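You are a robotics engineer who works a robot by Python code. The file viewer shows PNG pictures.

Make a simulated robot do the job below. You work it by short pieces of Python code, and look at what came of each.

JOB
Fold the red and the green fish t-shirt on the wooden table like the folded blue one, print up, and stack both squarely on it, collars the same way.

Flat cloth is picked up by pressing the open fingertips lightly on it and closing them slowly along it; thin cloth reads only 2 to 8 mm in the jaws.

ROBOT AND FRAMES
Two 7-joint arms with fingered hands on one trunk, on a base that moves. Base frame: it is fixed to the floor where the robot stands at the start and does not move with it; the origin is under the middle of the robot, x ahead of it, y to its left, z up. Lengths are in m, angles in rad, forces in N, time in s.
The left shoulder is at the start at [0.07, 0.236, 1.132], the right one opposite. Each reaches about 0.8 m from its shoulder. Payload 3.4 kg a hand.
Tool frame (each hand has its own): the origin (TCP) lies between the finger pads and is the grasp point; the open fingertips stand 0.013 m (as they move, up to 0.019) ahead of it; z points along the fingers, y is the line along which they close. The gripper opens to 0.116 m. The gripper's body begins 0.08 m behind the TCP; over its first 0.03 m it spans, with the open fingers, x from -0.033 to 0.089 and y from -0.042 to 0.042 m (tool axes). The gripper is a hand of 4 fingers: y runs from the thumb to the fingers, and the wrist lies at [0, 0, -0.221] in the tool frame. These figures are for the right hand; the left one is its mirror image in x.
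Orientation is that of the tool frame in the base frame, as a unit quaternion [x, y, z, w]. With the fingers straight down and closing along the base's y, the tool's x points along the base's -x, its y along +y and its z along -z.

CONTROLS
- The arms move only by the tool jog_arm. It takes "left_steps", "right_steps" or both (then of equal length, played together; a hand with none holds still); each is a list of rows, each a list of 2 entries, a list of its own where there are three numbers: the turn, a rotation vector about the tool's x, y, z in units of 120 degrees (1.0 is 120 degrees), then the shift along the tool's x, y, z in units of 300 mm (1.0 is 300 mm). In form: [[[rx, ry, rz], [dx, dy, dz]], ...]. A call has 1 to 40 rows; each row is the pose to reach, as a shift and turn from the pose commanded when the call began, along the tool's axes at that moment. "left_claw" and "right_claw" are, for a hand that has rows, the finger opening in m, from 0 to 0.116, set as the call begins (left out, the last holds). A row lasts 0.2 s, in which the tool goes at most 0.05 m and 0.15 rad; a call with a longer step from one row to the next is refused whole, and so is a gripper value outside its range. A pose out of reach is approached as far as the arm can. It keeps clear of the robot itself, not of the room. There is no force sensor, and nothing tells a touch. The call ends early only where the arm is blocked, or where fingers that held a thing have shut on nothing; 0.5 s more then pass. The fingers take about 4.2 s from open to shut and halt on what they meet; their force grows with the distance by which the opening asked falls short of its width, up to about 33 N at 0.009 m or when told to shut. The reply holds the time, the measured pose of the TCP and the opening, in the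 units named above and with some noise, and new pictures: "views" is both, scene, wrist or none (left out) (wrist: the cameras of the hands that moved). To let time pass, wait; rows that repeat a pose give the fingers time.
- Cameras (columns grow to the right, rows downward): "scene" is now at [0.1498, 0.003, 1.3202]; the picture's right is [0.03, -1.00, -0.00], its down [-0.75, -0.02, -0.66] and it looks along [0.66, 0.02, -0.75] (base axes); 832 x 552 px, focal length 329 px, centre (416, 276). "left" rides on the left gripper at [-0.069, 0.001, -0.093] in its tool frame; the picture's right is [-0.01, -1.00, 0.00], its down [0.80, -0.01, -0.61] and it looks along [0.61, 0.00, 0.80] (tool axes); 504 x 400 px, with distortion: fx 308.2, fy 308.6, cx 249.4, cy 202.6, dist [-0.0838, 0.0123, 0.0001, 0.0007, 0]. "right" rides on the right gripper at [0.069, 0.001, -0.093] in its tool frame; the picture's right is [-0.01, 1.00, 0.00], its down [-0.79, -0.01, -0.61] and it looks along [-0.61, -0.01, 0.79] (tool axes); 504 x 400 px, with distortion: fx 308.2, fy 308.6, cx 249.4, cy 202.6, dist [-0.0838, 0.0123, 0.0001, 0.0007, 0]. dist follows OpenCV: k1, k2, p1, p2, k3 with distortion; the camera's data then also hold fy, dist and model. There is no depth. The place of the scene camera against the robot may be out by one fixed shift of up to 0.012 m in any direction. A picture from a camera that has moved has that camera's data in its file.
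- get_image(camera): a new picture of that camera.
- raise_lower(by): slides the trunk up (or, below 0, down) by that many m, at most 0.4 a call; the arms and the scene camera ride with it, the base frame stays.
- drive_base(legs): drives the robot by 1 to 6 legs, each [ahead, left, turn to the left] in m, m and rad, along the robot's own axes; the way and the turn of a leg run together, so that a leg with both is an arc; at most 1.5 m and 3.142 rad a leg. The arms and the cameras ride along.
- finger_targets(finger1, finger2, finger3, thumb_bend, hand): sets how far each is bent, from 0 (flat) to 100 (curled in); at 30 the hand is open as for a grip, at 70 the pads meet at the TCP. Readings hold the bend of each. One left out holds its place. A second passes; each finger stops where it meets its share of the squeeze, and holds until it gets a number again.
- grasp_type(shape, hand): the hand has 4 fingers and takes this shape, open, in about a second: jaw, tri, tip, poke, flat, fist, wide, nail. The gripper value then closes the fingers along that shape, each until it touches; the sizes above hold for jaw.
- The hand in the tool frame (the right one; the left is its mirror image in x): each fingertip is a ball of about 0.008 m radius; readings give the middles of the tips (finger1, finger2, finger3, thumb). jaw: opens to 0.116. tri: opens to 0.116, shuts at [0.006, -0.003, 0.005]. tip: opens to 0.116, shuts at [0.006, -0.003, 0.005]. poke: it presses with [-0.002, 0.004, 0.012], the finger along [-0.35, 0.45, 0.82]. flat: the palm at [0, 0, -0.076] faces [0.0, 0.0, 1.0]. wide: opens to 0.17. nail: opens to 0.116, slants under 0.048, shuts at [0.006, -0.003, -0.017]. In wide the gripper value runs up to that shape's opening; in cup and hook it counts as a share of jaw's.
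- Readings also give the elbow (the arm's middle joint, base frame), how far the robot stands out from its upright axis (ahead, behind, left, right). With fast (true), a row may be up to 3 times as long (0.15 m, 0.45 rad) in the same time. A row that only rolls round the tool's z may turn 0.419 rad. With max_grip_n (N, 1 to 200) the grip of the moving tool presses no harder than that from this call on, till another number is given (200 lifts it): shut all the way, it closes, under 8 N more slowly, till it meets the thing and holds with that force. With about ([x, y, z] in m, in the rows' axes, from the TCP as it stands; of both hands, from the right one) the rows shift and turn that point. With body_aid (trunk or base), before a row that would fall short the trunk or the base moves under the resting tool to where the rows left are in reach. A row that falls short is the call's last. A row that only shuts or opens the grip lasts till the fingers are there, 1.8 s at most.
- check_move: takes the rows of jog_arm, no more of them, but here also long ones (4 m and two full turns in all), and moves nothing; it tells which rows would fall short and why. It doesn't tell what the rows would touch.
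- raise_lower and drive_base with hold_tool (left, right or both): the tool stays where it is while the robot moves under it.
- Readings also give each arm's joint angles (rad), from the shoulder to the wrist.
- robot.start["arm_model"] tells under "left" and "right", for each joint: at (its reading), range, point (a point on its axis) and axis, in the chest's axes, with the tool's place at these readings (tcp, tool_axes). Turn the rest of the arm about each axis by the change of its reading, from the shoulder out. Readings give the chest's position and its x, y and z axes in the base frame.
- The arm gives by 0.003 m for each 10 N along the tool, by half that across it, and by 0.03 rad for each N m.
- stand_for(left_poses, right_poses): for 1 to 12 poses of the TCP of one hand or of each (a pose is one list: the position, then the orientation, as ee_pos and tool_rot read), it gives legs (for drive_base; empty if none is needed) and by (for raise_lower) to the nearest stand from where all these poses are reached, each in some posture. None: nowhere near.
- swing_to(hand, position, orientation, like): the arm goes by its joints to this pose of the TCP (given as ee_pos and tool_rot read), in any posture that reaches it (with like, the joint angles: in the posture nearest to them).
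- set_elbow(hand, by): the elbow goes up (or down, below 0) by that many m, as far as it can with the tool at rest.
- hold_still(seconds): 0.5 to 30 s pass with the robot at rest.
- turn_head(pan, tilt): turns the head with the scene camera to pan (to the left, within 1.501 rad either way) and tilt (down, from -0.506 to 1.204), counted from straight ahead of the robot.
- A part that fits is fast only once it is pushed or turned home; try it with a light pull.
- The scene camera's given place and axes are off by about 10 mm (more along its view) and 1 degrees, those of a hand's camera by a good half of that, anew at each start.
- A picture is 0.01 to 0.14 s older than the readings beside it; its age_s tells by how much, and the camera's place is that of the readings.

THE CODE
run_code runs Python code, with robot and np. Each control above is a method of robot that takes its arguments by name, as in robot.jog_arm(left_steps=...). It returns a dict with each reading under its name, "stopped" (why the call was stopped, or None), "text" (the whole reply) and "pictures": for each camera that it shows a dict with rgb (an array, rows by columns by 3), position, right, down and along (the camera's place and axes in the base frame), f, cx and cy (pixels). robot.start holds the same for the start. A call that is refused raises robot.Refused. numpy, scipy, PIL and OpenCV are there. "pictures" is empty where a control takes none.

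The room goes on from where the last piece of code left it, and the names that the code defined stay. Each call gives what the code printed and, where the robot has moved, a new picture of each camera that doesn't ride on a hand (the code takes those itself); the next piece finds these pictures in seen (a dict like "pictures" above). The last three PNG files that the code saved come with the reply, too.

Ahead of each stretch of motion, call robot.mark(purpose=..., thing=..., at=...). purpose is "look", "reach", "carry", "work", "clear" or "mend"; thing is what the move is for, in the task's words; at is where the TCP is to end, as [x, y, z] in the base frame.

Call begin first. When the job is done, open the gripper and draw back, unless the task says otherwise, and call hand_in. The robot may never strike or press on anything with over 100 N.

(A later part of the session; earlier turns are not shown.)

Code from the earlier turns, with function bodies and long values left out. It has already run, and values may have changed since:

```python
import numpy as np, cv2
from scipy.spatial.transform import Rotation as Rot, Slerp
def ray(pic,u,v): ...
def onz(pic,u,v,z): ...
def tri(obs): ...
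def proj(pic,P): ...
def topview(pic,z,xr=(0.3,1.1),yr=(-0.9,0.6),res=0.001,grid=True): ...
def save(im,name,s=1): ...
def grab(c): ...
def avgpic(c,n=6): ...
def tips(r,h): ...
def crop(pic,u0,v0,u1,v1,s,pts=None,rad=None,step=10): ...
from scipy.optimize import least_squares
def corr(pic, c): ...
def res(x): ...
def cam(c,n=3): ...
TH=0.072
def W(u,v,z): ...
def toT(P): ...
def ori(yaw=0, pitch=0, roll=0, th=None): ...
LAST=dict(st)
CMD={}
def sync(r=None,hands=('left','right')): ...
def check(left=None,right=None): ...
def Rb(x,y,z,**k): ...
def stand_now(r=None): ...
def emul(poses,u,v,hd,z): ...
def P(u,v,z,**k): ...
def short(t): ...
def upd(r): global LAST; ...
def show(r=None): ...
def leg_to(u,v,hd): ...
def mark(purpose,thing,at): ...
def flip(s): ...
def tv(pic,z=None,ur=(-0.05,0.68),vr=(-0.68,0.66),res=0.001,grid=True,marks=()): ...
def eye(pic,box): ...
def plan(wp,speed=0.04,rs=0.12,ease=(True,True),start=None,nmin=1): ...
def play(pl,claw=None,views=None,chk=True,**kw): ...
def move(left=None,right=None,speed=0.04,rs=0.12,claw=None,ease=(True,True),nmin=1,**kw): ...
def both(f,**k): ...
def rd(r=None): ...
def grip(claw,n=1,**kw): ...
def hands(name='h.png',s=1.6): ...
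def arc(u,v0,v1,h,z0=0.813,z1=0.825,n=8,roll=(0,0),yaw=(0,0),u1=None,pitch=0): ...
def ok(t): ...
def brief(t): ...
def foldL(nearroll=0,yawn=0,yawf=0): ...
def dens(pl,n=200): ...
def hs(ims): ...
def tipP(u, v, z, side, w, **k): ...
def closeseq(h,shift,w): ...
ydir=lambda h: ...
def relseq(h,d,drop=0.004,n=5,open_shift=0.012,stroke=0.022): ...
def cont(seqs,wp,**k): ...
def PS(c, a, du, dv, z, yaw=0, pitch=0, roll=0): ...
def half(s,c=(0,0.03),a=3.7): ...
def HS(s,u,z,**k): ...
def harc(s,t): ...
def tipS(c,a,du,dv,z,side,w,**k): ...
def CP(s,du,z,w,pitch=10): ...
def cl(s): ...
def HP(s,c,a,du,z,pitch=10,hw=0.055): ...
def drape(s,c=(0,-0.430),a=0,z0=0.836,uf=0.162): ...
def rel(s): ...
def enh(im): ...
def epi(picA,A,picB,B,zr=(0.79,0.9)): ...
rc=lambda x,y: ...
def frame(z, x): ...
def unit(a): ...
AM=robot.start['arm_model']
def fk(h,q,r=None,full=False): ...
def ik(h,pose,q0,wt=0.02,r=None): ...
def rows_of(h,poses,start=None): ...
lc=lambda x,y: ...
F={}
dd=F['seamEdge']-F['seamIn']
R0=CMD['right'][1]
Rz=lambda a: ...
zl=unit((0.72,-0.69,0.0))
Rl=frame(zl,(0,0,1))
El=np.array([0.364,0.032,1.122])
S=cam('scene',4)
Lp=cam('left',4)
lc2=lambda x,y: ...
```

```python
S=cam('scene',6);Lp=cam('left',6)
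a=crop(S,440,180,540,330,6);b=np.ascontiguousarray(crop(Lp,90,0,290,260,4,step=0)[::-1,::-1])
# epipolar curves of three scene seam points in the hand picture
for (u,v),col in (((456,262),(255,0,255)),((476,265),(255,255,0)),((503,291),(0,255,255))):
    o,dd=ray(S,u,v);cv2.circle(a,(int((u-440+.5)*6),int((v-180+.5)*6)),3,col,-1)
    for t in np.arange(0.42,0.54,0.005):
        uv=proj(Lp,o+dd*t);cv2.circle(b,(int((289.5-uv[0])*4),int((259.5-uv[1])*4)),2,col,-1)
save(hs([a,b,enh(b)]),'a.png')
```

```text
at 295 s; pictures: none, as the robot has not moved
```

View /workdir/runs/start0/a.png

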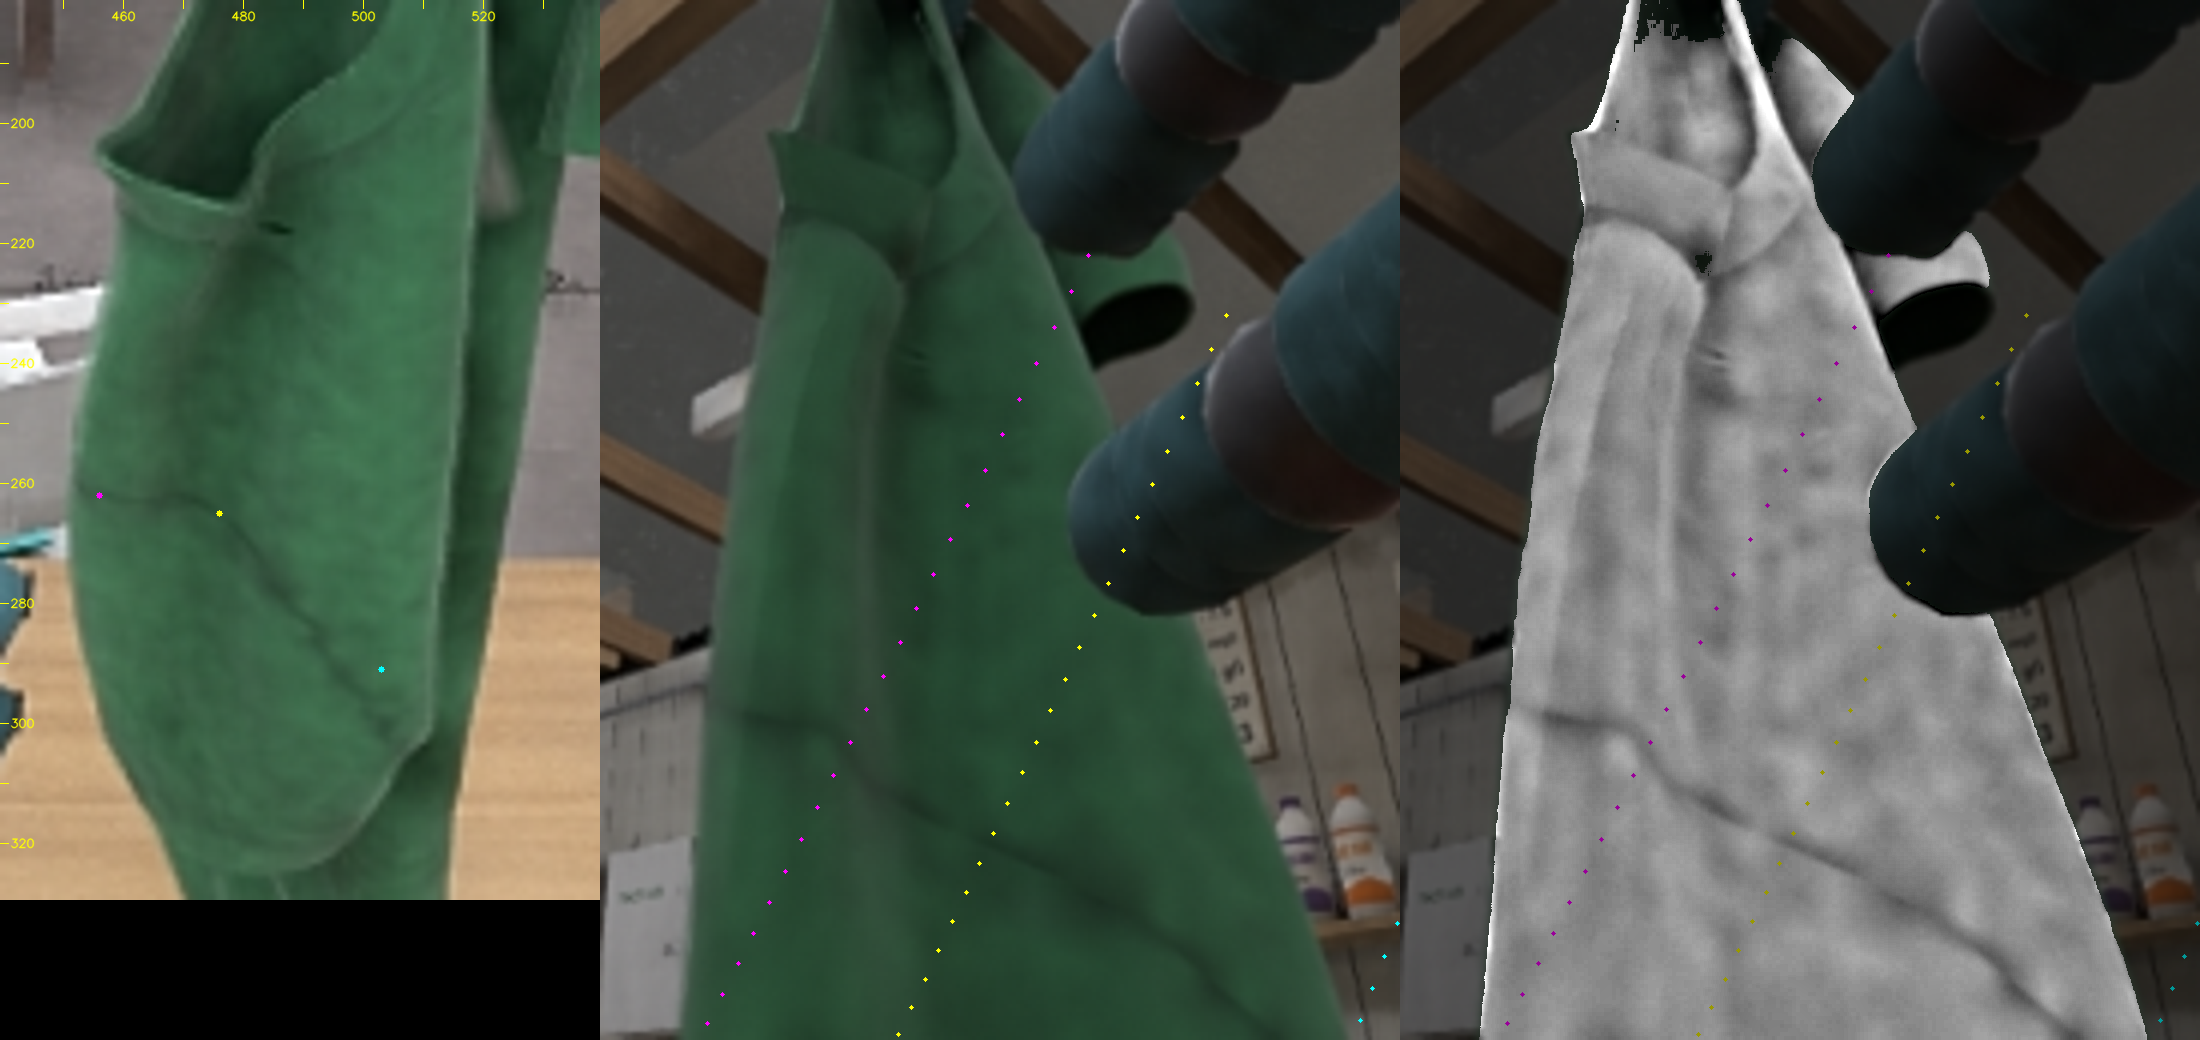

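```python
lc3=lambda x,y:(289.5-(x-600)/4,259.5-y/4)
for nm,a,b in (('seamL',(452,261),(740,712)),('seamB',(456,262),(845,752)),('seam3',(476,265),(992,835)),('neckL',(455.5,205),(772,133)),('neckR',(481,214),(935,188)),('bandR',(479,220),(903,282))):
    p,e=tri([(S,*a),(Lp,*lc3(*b))]);F[nm]=toT(p);print(nm,toT(p),e,'tool',CMD['left'][1].inv().apply(p-CMD['left'][0]))
T=tips(LAST,'left');save(hs([crop(S,340,230,470,350,6,T,0.008),crop(Lp,60,60,440,300,2,T,0.008)]),'b.png')
```

```text
seamL [0.3564 0.0425 1.1062] [0.0046, 0.0046] tool [-0.0158 -0.0023  0.0722]
seamB [0.352  0.0333 1.1042] [0.0, 0.0] tool [-0.0178  0.0074  0.0754]
seam3 [0.3522 0.0029 1.0981] [0.0001, 0.0001] tool [-0.0239  0.0292  0.0966]
neckL [0.3522 0.0445 1.2039] [0.0019, 0.0019] tool [ 0.0819 -0.0009  0.0678]
neckR [0.3394 0.0145 1.2006] [0.0034, 0.0034] tool [0.0786 0.0296 0.0794]
bandR [0.3487 0.0137 1.185 ] [0.0036, 0.0036] tool [0.063  0.0238 0.0866]
at 295 s; pictures: b.png
```

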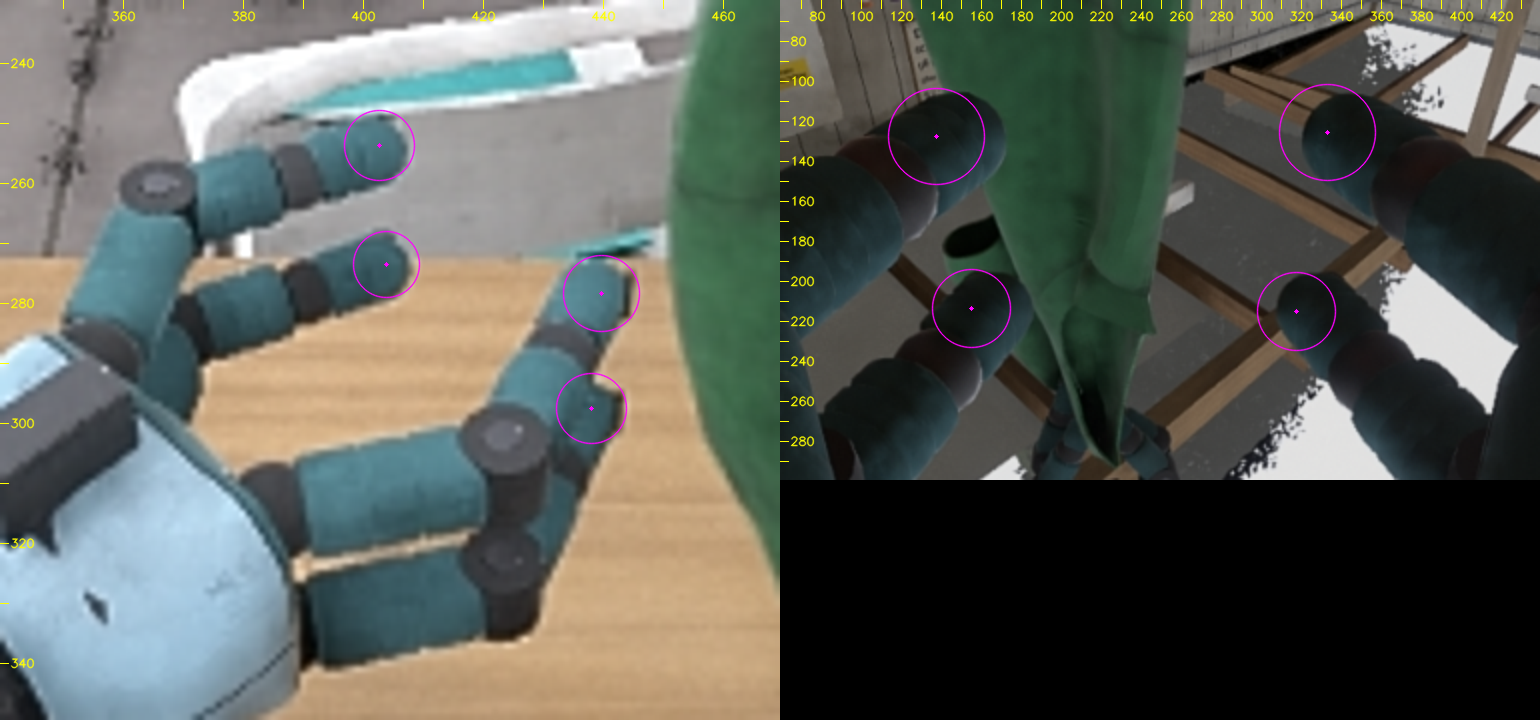

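```python
show()
S=cam('scene',2);save(S['rgb'],'s.png',1.5)
Lp,Rp=hands()
```

```text
left T [0.3014 0.0906 1.1223] err [-0.0012 -0.0003  0.0003] rot err 0.002 w 0.0489 bend [53.0, 53.0, 53.0, 53.0] q [ 1.57  0.9  -2.03  2.42 -0.63 -0.86  0.4 ]
right T [ 0.3804 -0.0289  1.3304] err [0.0003 0.0011 0.0004] rot err 0.002 w 0.0 bend [67.0, 71.0, 70.0, 74.0] q [ 2.42  0.06 -2.06  0.87 -1.07  1.91 -0.07]
t 275.2 stand [-0.1468  0.0977  1.235 ] hd -0.4
at 296 s; pictures: s.png, h.png
```

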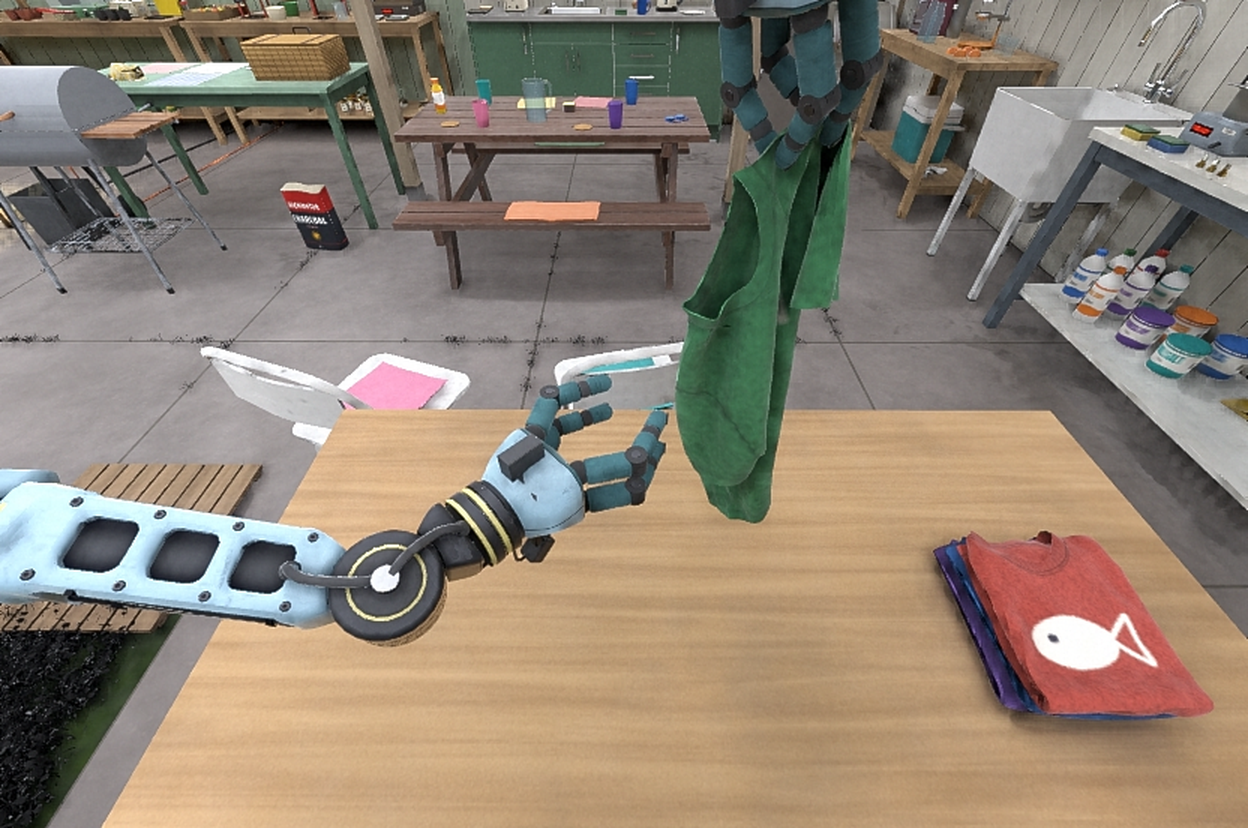

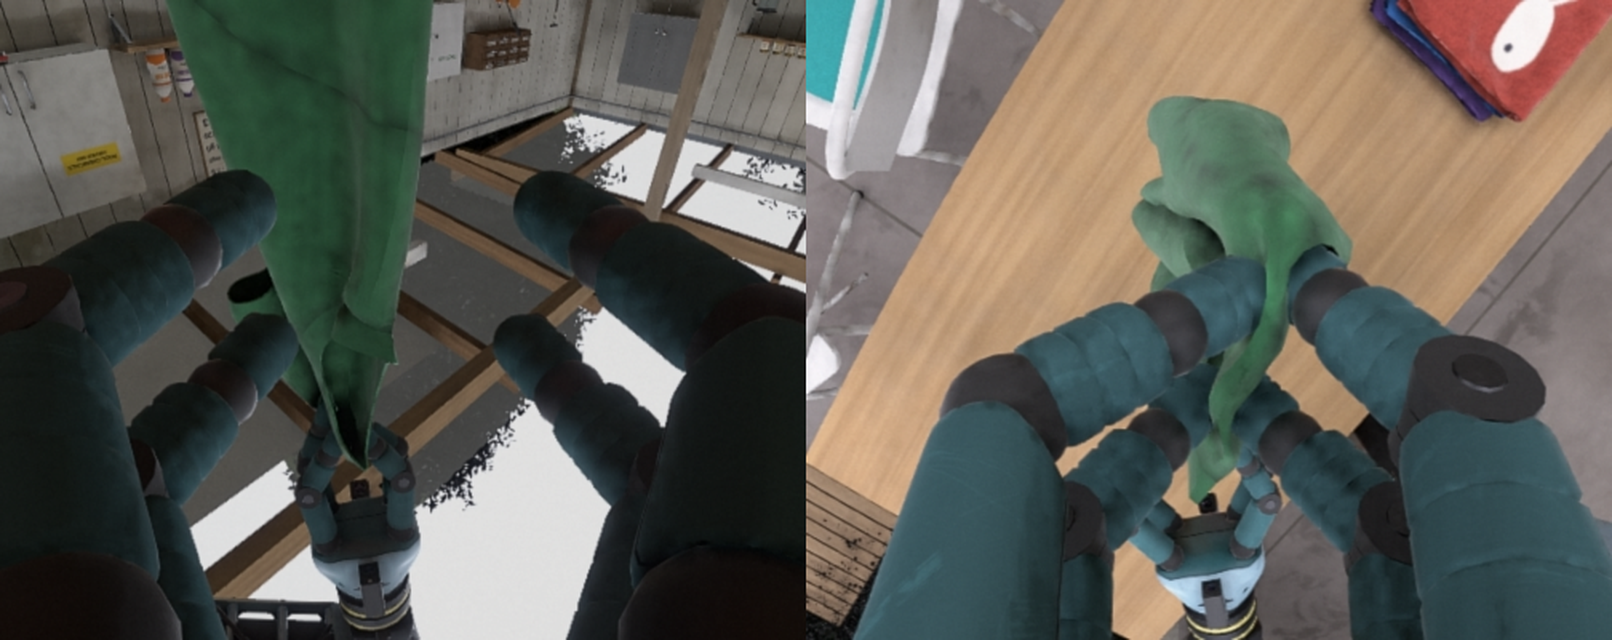

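```python
p,R=CMD['left'];tg=p+R.apply([0.006,0.005,0.086])
mark('reach','free shoulder of the green t-shirt',tg)
r=move(left=[(tg,R)],speed=0.025)
show()
S=cam('scene',2);Lp=cam('left',2);Rp=cam('right',2)
save(crop(S,380,120,600,380,4),'s.png');save(enh(Lp['rgb']) if False else Lp['rgb'],'l.png',2)
```

```text
left T [0.3604 0.0274 1.1282] err [-0.0008 -0.0003  0.0002] rot err 0.002 w 0.0489 bend [53.0, 53.0, 53.0, 53.0] q [ 1.58  0.61 -1.94  2.12 -0.49 -0.83  0.43]
right T [ 0.3806 -0.0293  1.3304] err [0.0005 0.0008 0.0004] rot err 0.002 w 0.0 bend [66.0, 71.0, 70.0, 79.0] q [ 2.42  0.06 -2.06  0.87 -1.07  1.91 -0.07]
t 297.7 stand [-0.1463  0.0974  1.2348] hd -0.4
at 298 s; pictures: scene, s.png, l.png
```

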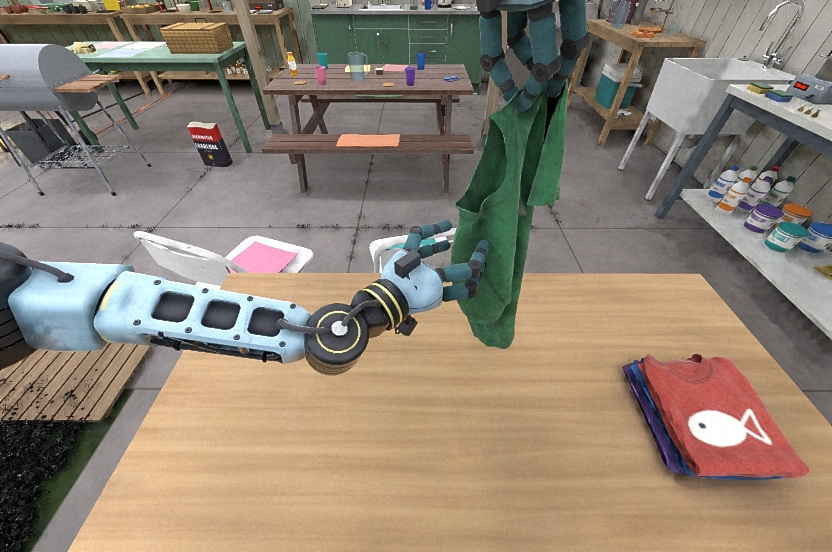

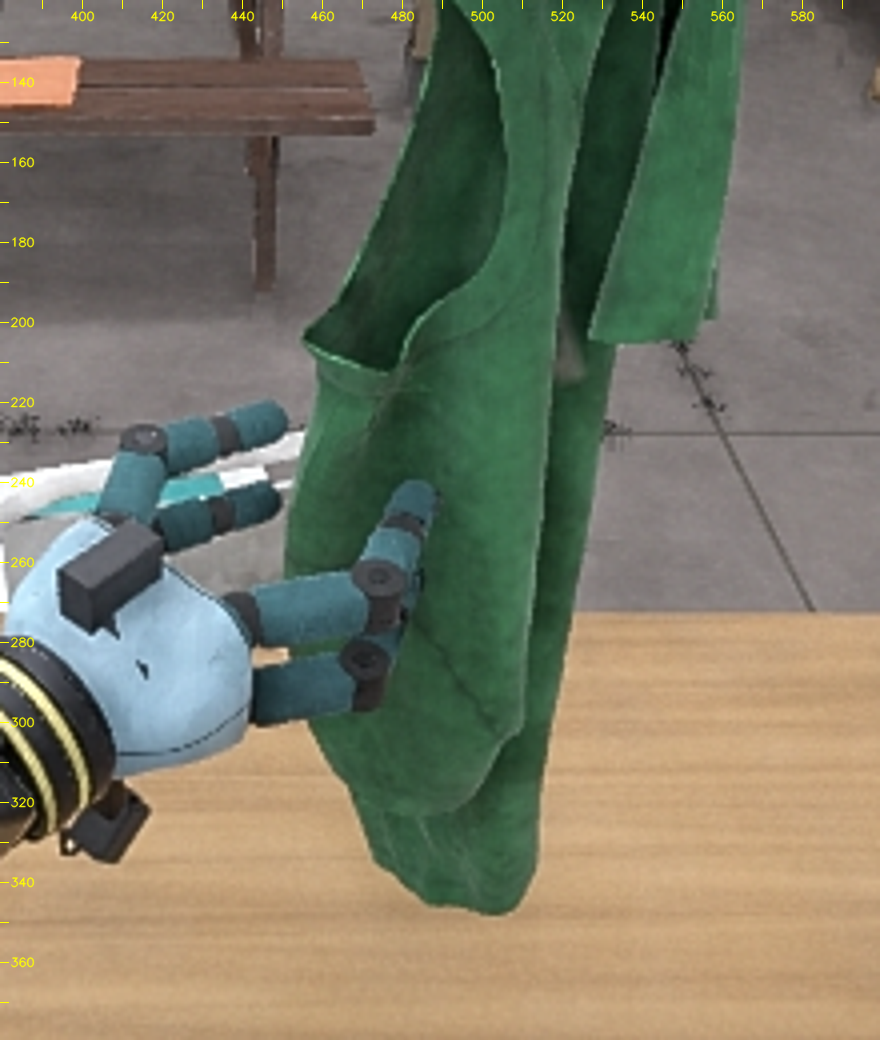

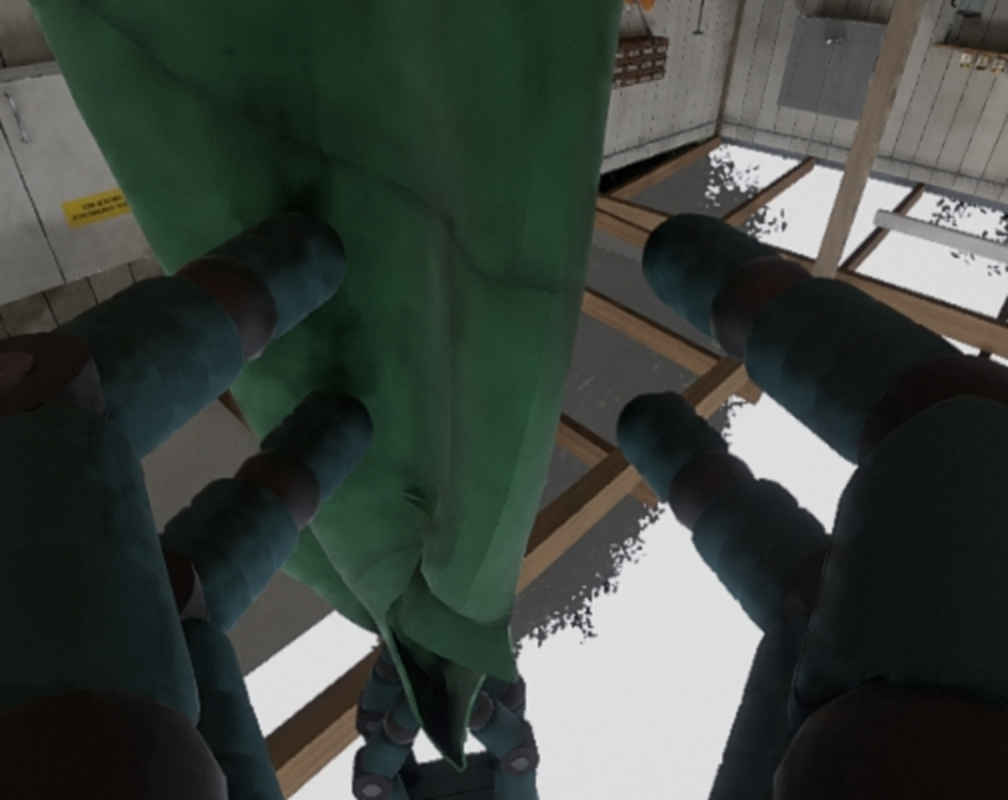

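```python
S=cam('scene',3);Lp=cam('left',3)
save(crop(S,430,190,510,320,8),'s.png');save(enh(Lp['rgb']),'l.png',2)
p,R=CMD['left']
tl=lambda X:R.inv().apply(X-p).round(4)
X,e=tri([(S,455.5,205),(Lp,257.5,340)]);print('neck',tl(X),e)
# silhouette of the edge in scene, cut with plane y=const in tool frame
for uv in [(459,220),(454,235),(451,250),(450.5,265),(452,280)]:
    o,d=ray(S,*uv);o=R.inv().apply(o-p);d=R.inv().apply(d)
    print(uv,[ (o+d*(y-o[1])/d[1]).round(4) for y in (0.005,-0.005)])
```

```text
neck [ 0.0752 -0.0057 -0.0178] [0.0018, 0.0018]
(459, 220) [array([ 0.0573,  0.005 , -0.0188]), array([ 0.0448, -0.005 , -0.0044])]
(454, 235) [array([ 0.037 ,  0.005 , -0.0262]), array([ 0.0236, -0.005 , -0.0122])]
(451, 250) [array([ 0.0129,  0.005 , -0.0294]), array([-0.0018, -0.005 , -0.0155])]
(450.5, 265) [array([-0.0171,  0.005 , -0.0269]), array([-0.0333, -0.005 , -0.0128])]
(452, 280) [array([-0.0543,  0.005 , -0.0188]), array([-0.0723, -0.005 , -0.0044])]
at 298 s; pictures: s.png, l.png
```

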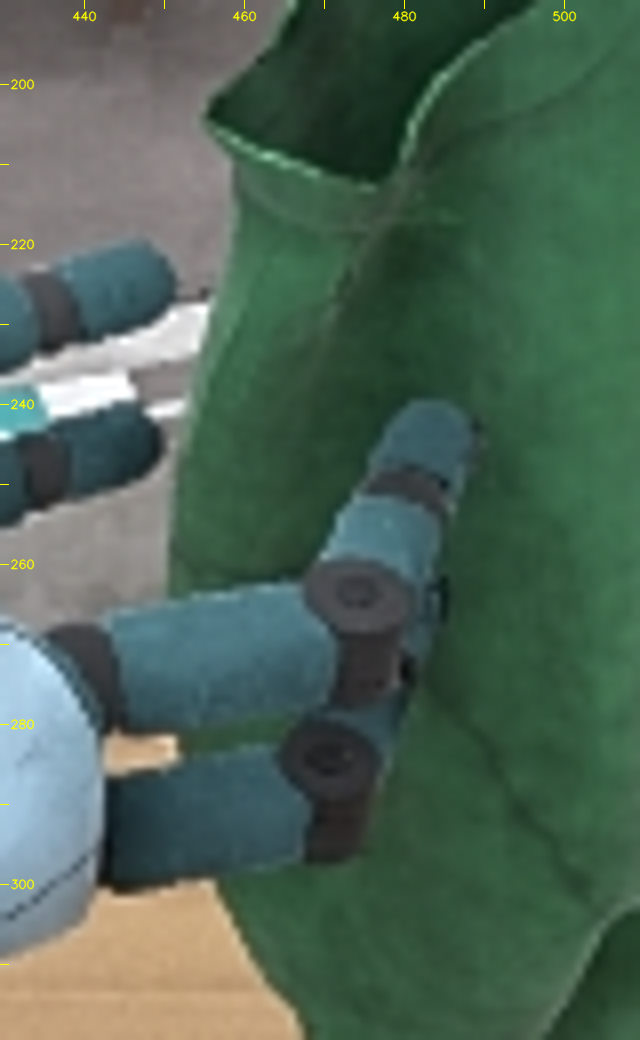

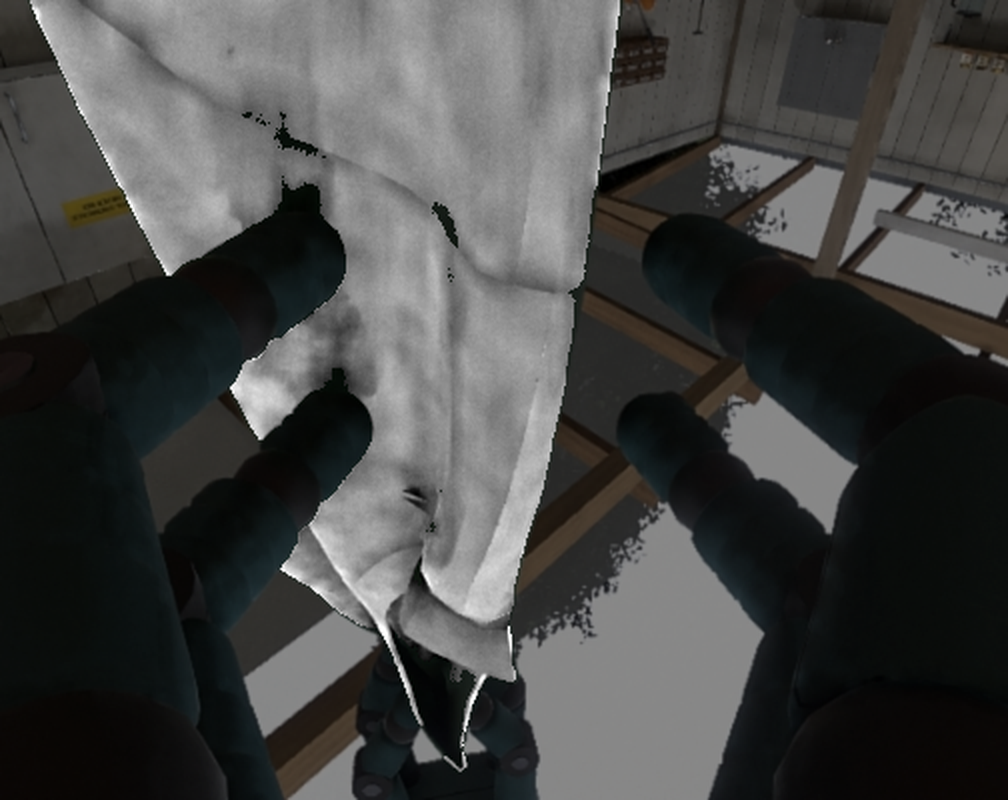

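```python
p,R=CMD['left']
mark('reach','free shoulder of the green t-shirt',p)
r=play({'left':closeseq('left',R.apply([0,0.002,0]),0.05)},claw={'left':0},chk=False)
show()
S=cam('scene',2);Lp=cam('left',2)
save(crop(S,380,120,600,380,4),'s.png');save(Lp['rgb'],'l.png',2)
```

```text
left T [0.359  0.0258 1.1282] err [-0.0009 -0.0005  0.0002] rot err 0.002 w 0.0 bend [68.0, 70.0, 68.0, 70.0] q [ 1.58  0.61 -1.94  2.13 -0.49 -0.84  0.42]
right T [ 0.3807 -0.0295  1.3303] err [0.0006 0.0006 0.0003] rot err 0.002 w 0.0 bend [66.0, 71.0, 70.0, 79.0] q [ 2.42  0.06 -2.06  0.87 -1.07  1.91 -0.07]
t 302.2 stand [-0.1464  0.0973  1.2348] hd -0.4
at 302 s; pictures: scene, s.png, l.png
```

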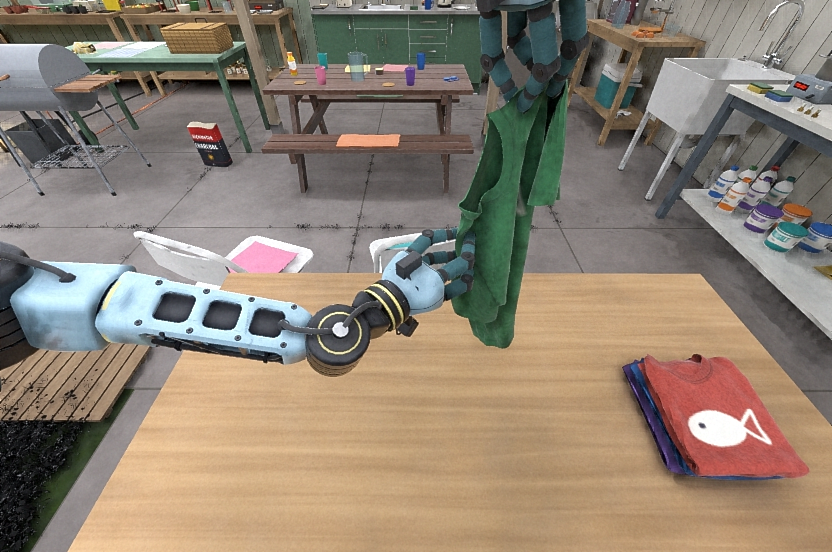

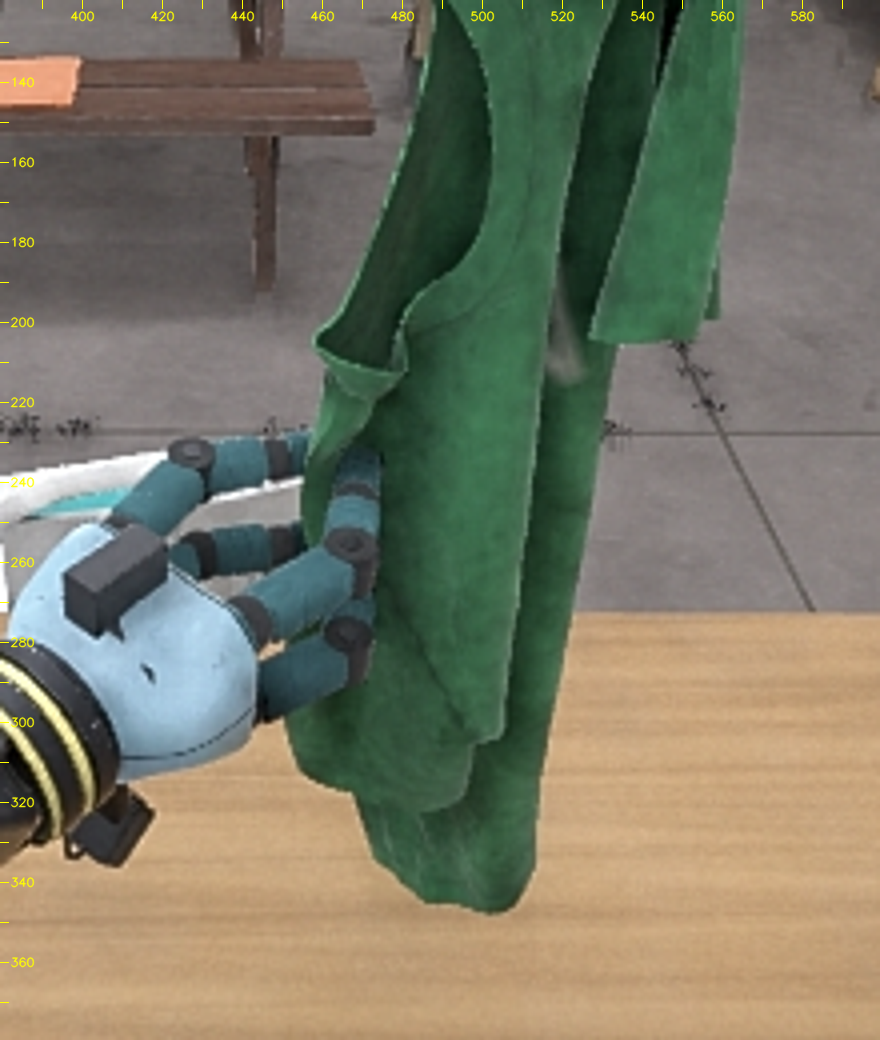

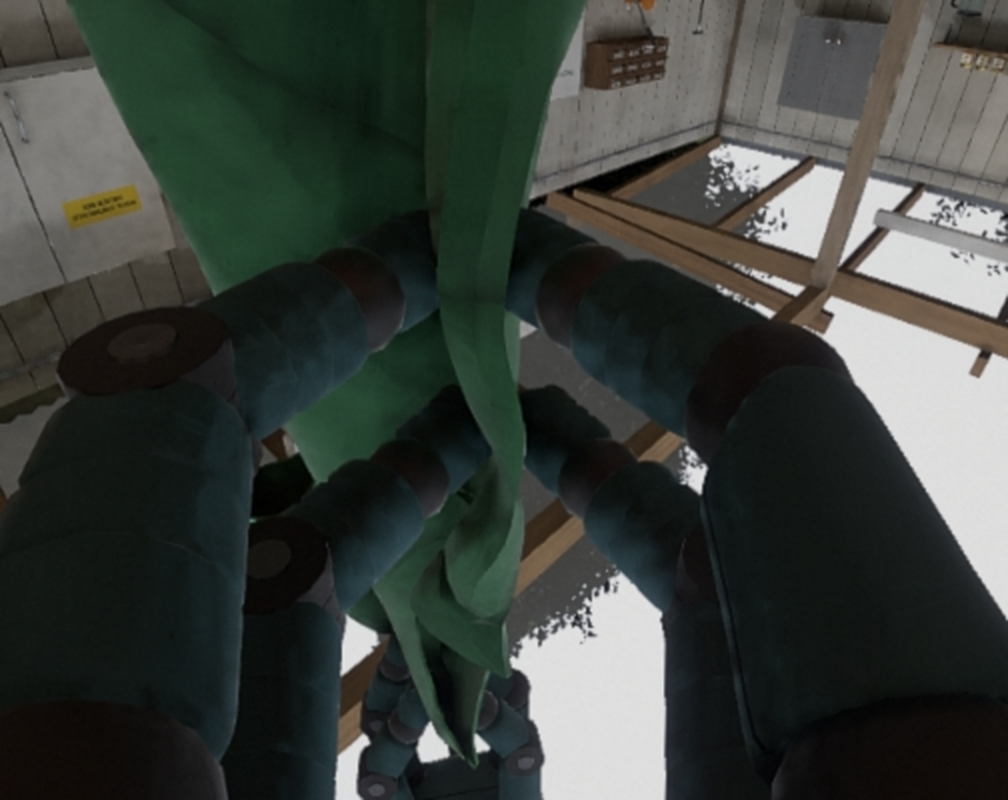

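```python
print(np.round(AM['left']['range'],2).tolist());print(np.round(AM['right']['range'],2).tolist())
print(LAST['chest position'])
def sim(pl,every=2,q0=None):
    for h in pl:
        q=np.array(LAST[h+'_joint angles']) if q0 is None else np.array(q0[h]);print(h)
        for i,ps in enumerate(pl[h]):
            q,e=ik(h,ps,q)
            if i%every==0 or i==len(pl[h])-1: print(i,toT(ps[0]).round(3),q.round(2),'%.3f'%e)
VC=0.08
RL0,RR0=CMD['left'][1],CMD['right'][1]
Rf=ori(yaw=90,pitch=30)
def sl(A,B,f): return Slerp([0,1],Rot.concatenate([A,B]))(f)
wl=[(W(0.41,0.13,1.18),sl(RL0,Rf,0.42)),(W(0.47,0.182,1.25),sl(RL0,Rf,0.85)),(W(0.50,VC+0.11,1.262),Rf)]
wr=[(W(0.42,-0.02,1.325),sl(RR0,Rf,0.42)),(W(0.47,-0.025,1.29),sl(RR0,Rf,0.85)),(W(0.50,VC-0.11,1.262),Rf)]
pl=plan({'left':wl,'right':wr},speed=0.03,rs=0.11)
print(len(pl['left']),[round(float(np.linalg.norm(a[0]-b[0])),3) for a,b in zip(pl['left'],pl['right'])])
print(check(**pl))
def DR(s,hw=0.11): return [P(0.47,VC+s*hw,1.19,yaw=90,pitch=28),P(0.37,VC+s*hw,1.10,yaw=90,pitch=24),P(0.255,VC+s*hw,0.99,yaw=90,pitch=16),P(0.16,VC+s*hw,0.90,yaw=90,pitch=6),P(0.08,VC+s*hw,0.826,yaw=90,pitch=-5)]
pl2=plan({'left':DR(1),'right':DR(-1)},start={h:pl[h][-1] for h in pl},speed=0.04)
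full={h:pl[h]+pl2[h] for h in pl};print(len(full['left']))
print(check(**full))
sim(full,3)
```

```text
[[-1.15, 2.97], [-0.4, 2.57], [-2.57, 2.57], [0.03, 2.51], [-2.86, 2.86], [-2.01, 2.01], [-3.0, 3.0]]
[[-1.15, 2.97], [-0.4, 2.57], [-2.57, 2.57], [0.03, 2.51], [-2.86, 2.86], [-2.01, 2.01], [-3.0, 3.0]]
[0.233, -0.0705, 1.2348]
16 [0.21, 0.209, 0.208, 0.208, 0.208, 0.208, 0.209, 0.208, 0.207, 0.206, 0.207, 0.208, 0.211, 0.215, 0.218, 0.22]
every row is in reach
left fingertips at the last pose, as now bent (base frame): [[0.862, 0.087, 1.252], [0.869, 0.05, 1.254], [0.882, 0.051, 1.262], [0.874, 0.088, 1.259]]
right fingertips at the last pose, as now bent (base frame): [[0.882, -0.169, 1.248], [0.884, -0.131, 1.254], [0.894, -0.13, 1.259], [0.886, -0.167, 1.262]]
33
every row is in reach
left fingertips at the last pose, as now bent (base frame): [[0.439, 0.057, 0.82], [0.447, 0.019, 0.82], [0.462, 0.02, 0.818], [0.453, 0.058, 0.819]]
right fingertips at the last pose, as now bent (base frame): [[0.456, -0.2, 0.818], [0.461, -0.162, 0.821], [0.472, -0.161, 0.819], [0.467, -0.197, 0.827]]
left
0 [0.363 0.036 1.131] [ 1.64  0.64 -1.96  2.13 -0.43 -0.77  0.39] 0.000
3 [0.386 0.091 1.155] [ 2.13  0.72 -2.22  2.14  0.01 -0.45  0.16] 0.000
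6 [0.412 0.133 1.183] [ 2.59  0.49 -2.57  1.99  0.92 -0.08 -0.55] 0.005
9 [0.439 0.162 1.219] [ 2.38  0.61 -2.16  1.72  1.9  -0.71 -1.88] 0.000
12 [0.471 0.182 1.25 ] [ 2.35  0.4  -2.1   1.34  2.01 -1.06 -2.21] 0.000
15 [0.5   0.19  1.262] [ 2.28  0.18 -2.11  0.99  2.01 -1.27 -2.45] 0.000
18 [0.463 0.19  1.18 ] [ 2.3   0.31 -2.19  1.38  1.94 -1.11 -2.23] 0.000
21 [0.372 0.19  1.101] [ 2.38  0.41 -2.28  1.86  1.81 -0.97 -1.9 ] 0.000
24 [0.285 0.19  1.019] [ 2.36  0.4  -2.37  2.14  1.67 -0.86 -1.61] 0.000
27 [0.199 0.19  0.937] [ 2.21  0.32 -2.43  2.3   1.47 -0.77 -1.31] 0.000
30 [0.112 0.19  0.856] [ 1.94  0.21 -2.49  2.31  1.26 -0.71 -1.08] 0.000
32 [0.08  0.19  0.826] [ 1.82  0.18 -2.52  2.28  1.21 -0.69 -1.04] 0.000
right
0 [ 0.383 -0.029  1.33 ] [ 2.41  0.06 -2.06  0.85 -1.07  1.9  -0.06] 0.000
3 [ 0.401 -0.022  1.328] [ 2.39  0.07 -2.05  0.82 -1.06  1.81  0.07] 0.000
6 [ 0.422 -0.02   1.325] [ 2.38  0.1  -2.05  0.84 -1.05  1.71  0.21] 0.000
9 [ 0.443 -0.022  1.312] [ 2.37  0.17 -2.06  0.92 -1.06  1.56  0.37] 0.000
12 [ 0.471 -0.025  1.289] [ 2.34  0.23 -2.09  1.01 -1.09  1.4   0.54] 0.000
15 [ 0.5   -0.03   1.262] [ 2.29  0.25 -2.12  1.03 -1.13  1.25  0.65] 0.000
18 [ 0.463 -0.03   1.18 ] [ 2.31  0.38 -2.2   1.41 -1.22  1.1   0.86] 0.000
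21 [ 0.372 -0.03   1.101] [ 2.39  0.51 -2.31  1.89 -1.36  0.97  1.18] 0.000
24 [ 0.285 -0.03   1.019] [ 2.37  0.52 -2.4   2.19 -1.52  0.87  1.46] 0.000
27 [ 0.199 -0.03   0.937] [ 2.22  0.45 -2.48  2.35 -1.74  0.79  1.76] 0.000
30 [ 0.112 -0.03   0.856] [ 1.93  0.37 -2.54  2.36 -1.95  0.75  1.97] 0.000
32 [ 0.08  -0.03   0.826] [ 1.81  0.34 -2.56  2.33 -2.01  0.74  2.01] 0.000
at 302 s; pictures: scene
```

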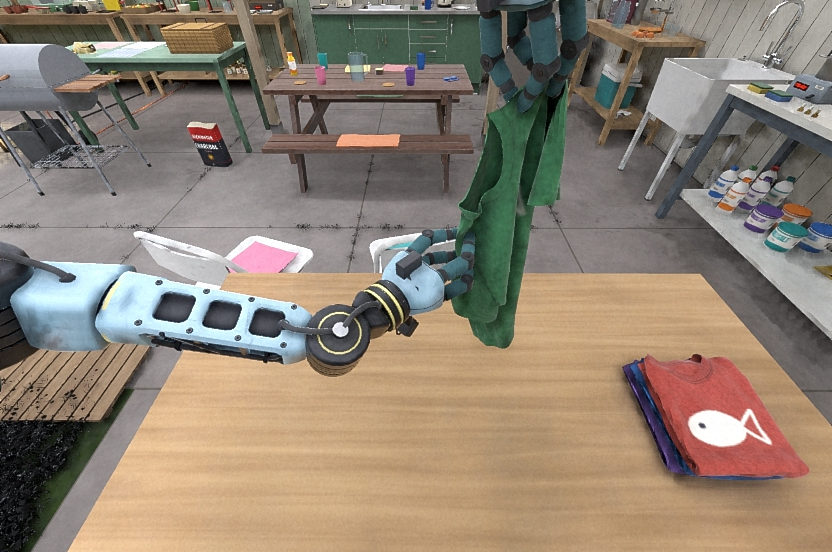

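```python
q0=np.array(LAST['left_joint angles'])
q1,e=ik('left',wl[-1],np.array([2.28,0.25,-2.11,0.99,-1.13,1.27,0.69]));print(q1.round(2),e)
dp=CMD['left'][0]-fk('left',q0)[0];dR=CMD['left'][1]*fk('left',q0)[1].inv();print(dp,dR.magnitude())
N=len(pl['left']);w=np.ones(N);w[0]=0.45;w[1]=0.85;w[-1]=0.35;w[-2]=0.75;fs=np.cumsum(w)/w.sum()
seqL=[]
for i,f in enumerate(fs):
    ql=q0+f*(q1-q0);pt=pl['left'][i][0]
    s=least_squares(lambda x:np.r_[(fk('left',np.r_[x,ql[4:]])[0]+dp*(1-f)-pt)*30,(x-ql[:4])*0.1],ql[:4])
    q=np.r_[s.x,ql[4:]];Ri=fk('left',q)[1];Ri=Rot.from_rotvec(dR.as_rotvec()*(1-f))*Ri
    seqL.append((pt,Ri))
    Rt=Rot.from_euler('z',-TH)*Ri;line=Rot.from_euler('z',-TH).apply(pl['right'][i][0]-pt);line/=np.linalg.norm(line)
    print(i,q.round(2),'z',Rt.apply([0,0,1]).round(2),'x',Rt.apply([1,0,0]).round(2),'line',line.round(2),'step %.3f'%((seqL[-2][1] if i else CMD['left'][1]).inv()*Ri).magnitude(),'vs slerp %.2f'%(pl['left'][i][1].inv()*Ri).magnitude())
```

```text
[ 2.27  0.19 -2.1   0.99 -1.14  1.27  0.69] 1.8495117040442894e-05
[ 0.0039  0.0003 -0.0022] 0.005192343160081633
0 [ 1.61  0.66 -1.95  2.13 -0.51 -0.77  0.43] z [ 0.7  -0.71 -0.01] x [-0.01 -0.02  1.  ] line [ 0.09 -0.31  0.95] step 0.035 vs slerp 0.04
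1 [ 1.66  0.74 -1.97  2.13 -0.55 -0.65  0.45] z [ 0.67 -0.74 -0.02] x [-0.04 -0.06  1.  ] line [ 0.09 -0.38  0.92] step 0.066 vs slerp 0.10
2 [ 1.72  0.81 -1.99  2.12 -0.59 -0.5   0.47] z [ 0.64 -0.77 -0.05] x [-0.07 -0.12  0.99] line [ 0.08 -0.46  0.88] step 0.081 vs slerp 0.18
3 [ 1.79  0.87 -2.01  2.1  -0.64 -0.35  0.48] z [ 0.61 -0.79 -0.09] x [-0.1  -0.19  0.98] line [ 0.07 -0.54  0.84] step 0.086 vs slerp 0.24
4 [ 1.86  0.92 -2.03  2.06 -0.68 -0.21  0.5 ] z [ 0.58 -0.81 -0.14] x [-0.13 -0.26  0.96] line [ 0.06 -0.61  0.79] step 0.093 vs slerp 0.29
5 [ 1.93  0.93 -2.04  2.01 -0.73 -0.06  0.52] z [ 0.55 -0.81 -0.2 ] x [-0.17 -0.34  0.93] line [ 0.05 -0.68  0.74] step 0.103 vs slerp 0.33
6 [ 2.01  0.93 -2.05  1.95 -0.77  0.08  0.54] z [ 0.52 -0.81 -0.27] x [-0.2  -0.43  0.88] line [ 0.05 -0.73  0.68] step 0.115 vs slerp 0.36
7 [ 2.09  0.91 -2.07  1.88 -0.82  0.23  0.56] z [ 0.51 -0.78 -0.36] x [-0.23 -0.53  0.82] line [ 0.04 -0.79  0.61] step 0.126 vs slerp 0.38
8 [ 2.17  0.86 -2.08  1.81 -0.86  0.38  0.58] z [ 0.5  -0.74 -0.46] x [-0.26 -0.63  0.74] line [ 0.03 -0.84  0.54] step 0.138 vs slerp 0.38
9 [ 2.24  0.79 -2.1   1.72 -0.91  0.52  0.6 ] z [ 0.5  -0.67 -0.56] x [-0.27 -0.73  0.63] line [ 0.02 -0.89  0.45] step 0.151 vs slerp 0.37
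10 [ 2.3   0.7  -2.11  1.63 -0.95  0.67  0.62] z [ 0.51 -0.56 -0.65] x [-0.27 -0.82  0.5 ] line [ 0.01 -0.93  0.36] step 0.162 vs slerp 0.34
11 [ 2.34  0.59 -2.12  1.52 -1.    0.82  0.64] z [ 0.52 -0.44 -0.74] x [-0.24 -0.9   0.36] line [ 0.01 -0.96  0.27] step 0.166 vs slerp 0.29
12 [ 2.35  0.47 -2.12  1.39 -1.04  0.96  0.65] z [ 0.52 -0.29 -0.8 ] x [-0.19 -0.96  0.22] line [-0.   -0.98  0.19] step 0.162 vs slerp 0.22
13 [ 2.33  0.34 -2.12  1.22 -1.09  1.11  0.67] z [ 0.52 -0.15 -0.84] x [-0.12 -0.99  0.1 ] line [-0.  -1.   0.1] step 0.153 vs slerp 0.13
14 [ 2.3   0.24 -2.11  1.07 -1.12  1.22  0.69] z [ 0.51 -0.04 -0.86] x [-0.04 -1.    0.03] line [-0.   -1.    0.03] step 0.109 vs slerp 0.05
15 [ 2.27  0.19 -2.1   0.99 -1.14  1.27  0.69] z [ 0.5  -0.   -0.87] x [-0. -1.  0.] line [ 0. -1.  0.] step 0.050 vs slerp 0.00
at 302 s; pictures: none, as the robot has not moved
```

```python
show()
seqL[-1]=wl[-1]
plm=plan({'left':seqL,'right':pl['right']},speed=0.03,rs=0.115)
print(len(plm['left']));t=check(**plm);print(t)
assert 'every row is in reach' in t
mark('work','green t-shirt: level both shoulders so that it hangs open',wl[-1][0])
r=play(plm)
show()
S=cam('scene',2);save(S['rgb'],'s.png',1.5);Lp,Rp=hands()
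```

```text
left T [0.359  0.0258 1.1282] err [-0.0009 -0.0005  0.0002] rot err 0.002 w 0.0 bend [68.0, 70.0, 68.0, 70.0] q [ 1.58  0.61 -1.94  2.13 -0.49 -0.84  0.42]
right T [ 0.3807 -0.0295  1.3303] err [0.0006 0.0006 0.0003] rot err 0.002 w 0.0 bend [66.0, 71.0, 70.0, 79.0] q [ 2.42  0.06 -2.06  0.87 -1.07  1.91 -0.07]
t 302.2 stand [-0.1464  0.0973  1.2348] hd -0.4
18
every row is in reach
left fingertips at the last pose, as now bent (base frame): [[0.862, 0.087, 1.252], [0.869, 0.05, 1.254], [0.882, 0.051, 1.262], [0.874, 0.088, 1.259]]
right fingertips at the last pose, as now bent (base frame): [[0.882, -0.169, 1.248], [0.884, -0.131, 1.254], [0.894, -0.13, 1.259], [0.886, -0.167, 1.262]]
left T [0.4986 0.189  1.263 ] err [-0.0013 -0.0011  0.001 ] rot err 0.001 w 0.0 bend [68.0, 70.0, 69.0, 70.0] q [ 2.34  0.17 -2.2   1.02 -1.04  1.23  0.68]
right T [ 0.5    -0.0296  1.2619] err [-0.0001  0.0004 -0.0001] rot err 0.003 w 0.0 bend [66.0, 71.0, 71.0, 79.0] q [ 2.31  0.25 -2.14  1.05 -1.11  1.25  0.65]
t 306.4 stand [-0.1461  0.0968  1.234 ] hd -0.4
at 309 s; pictures: scene, s.png, h.png
```

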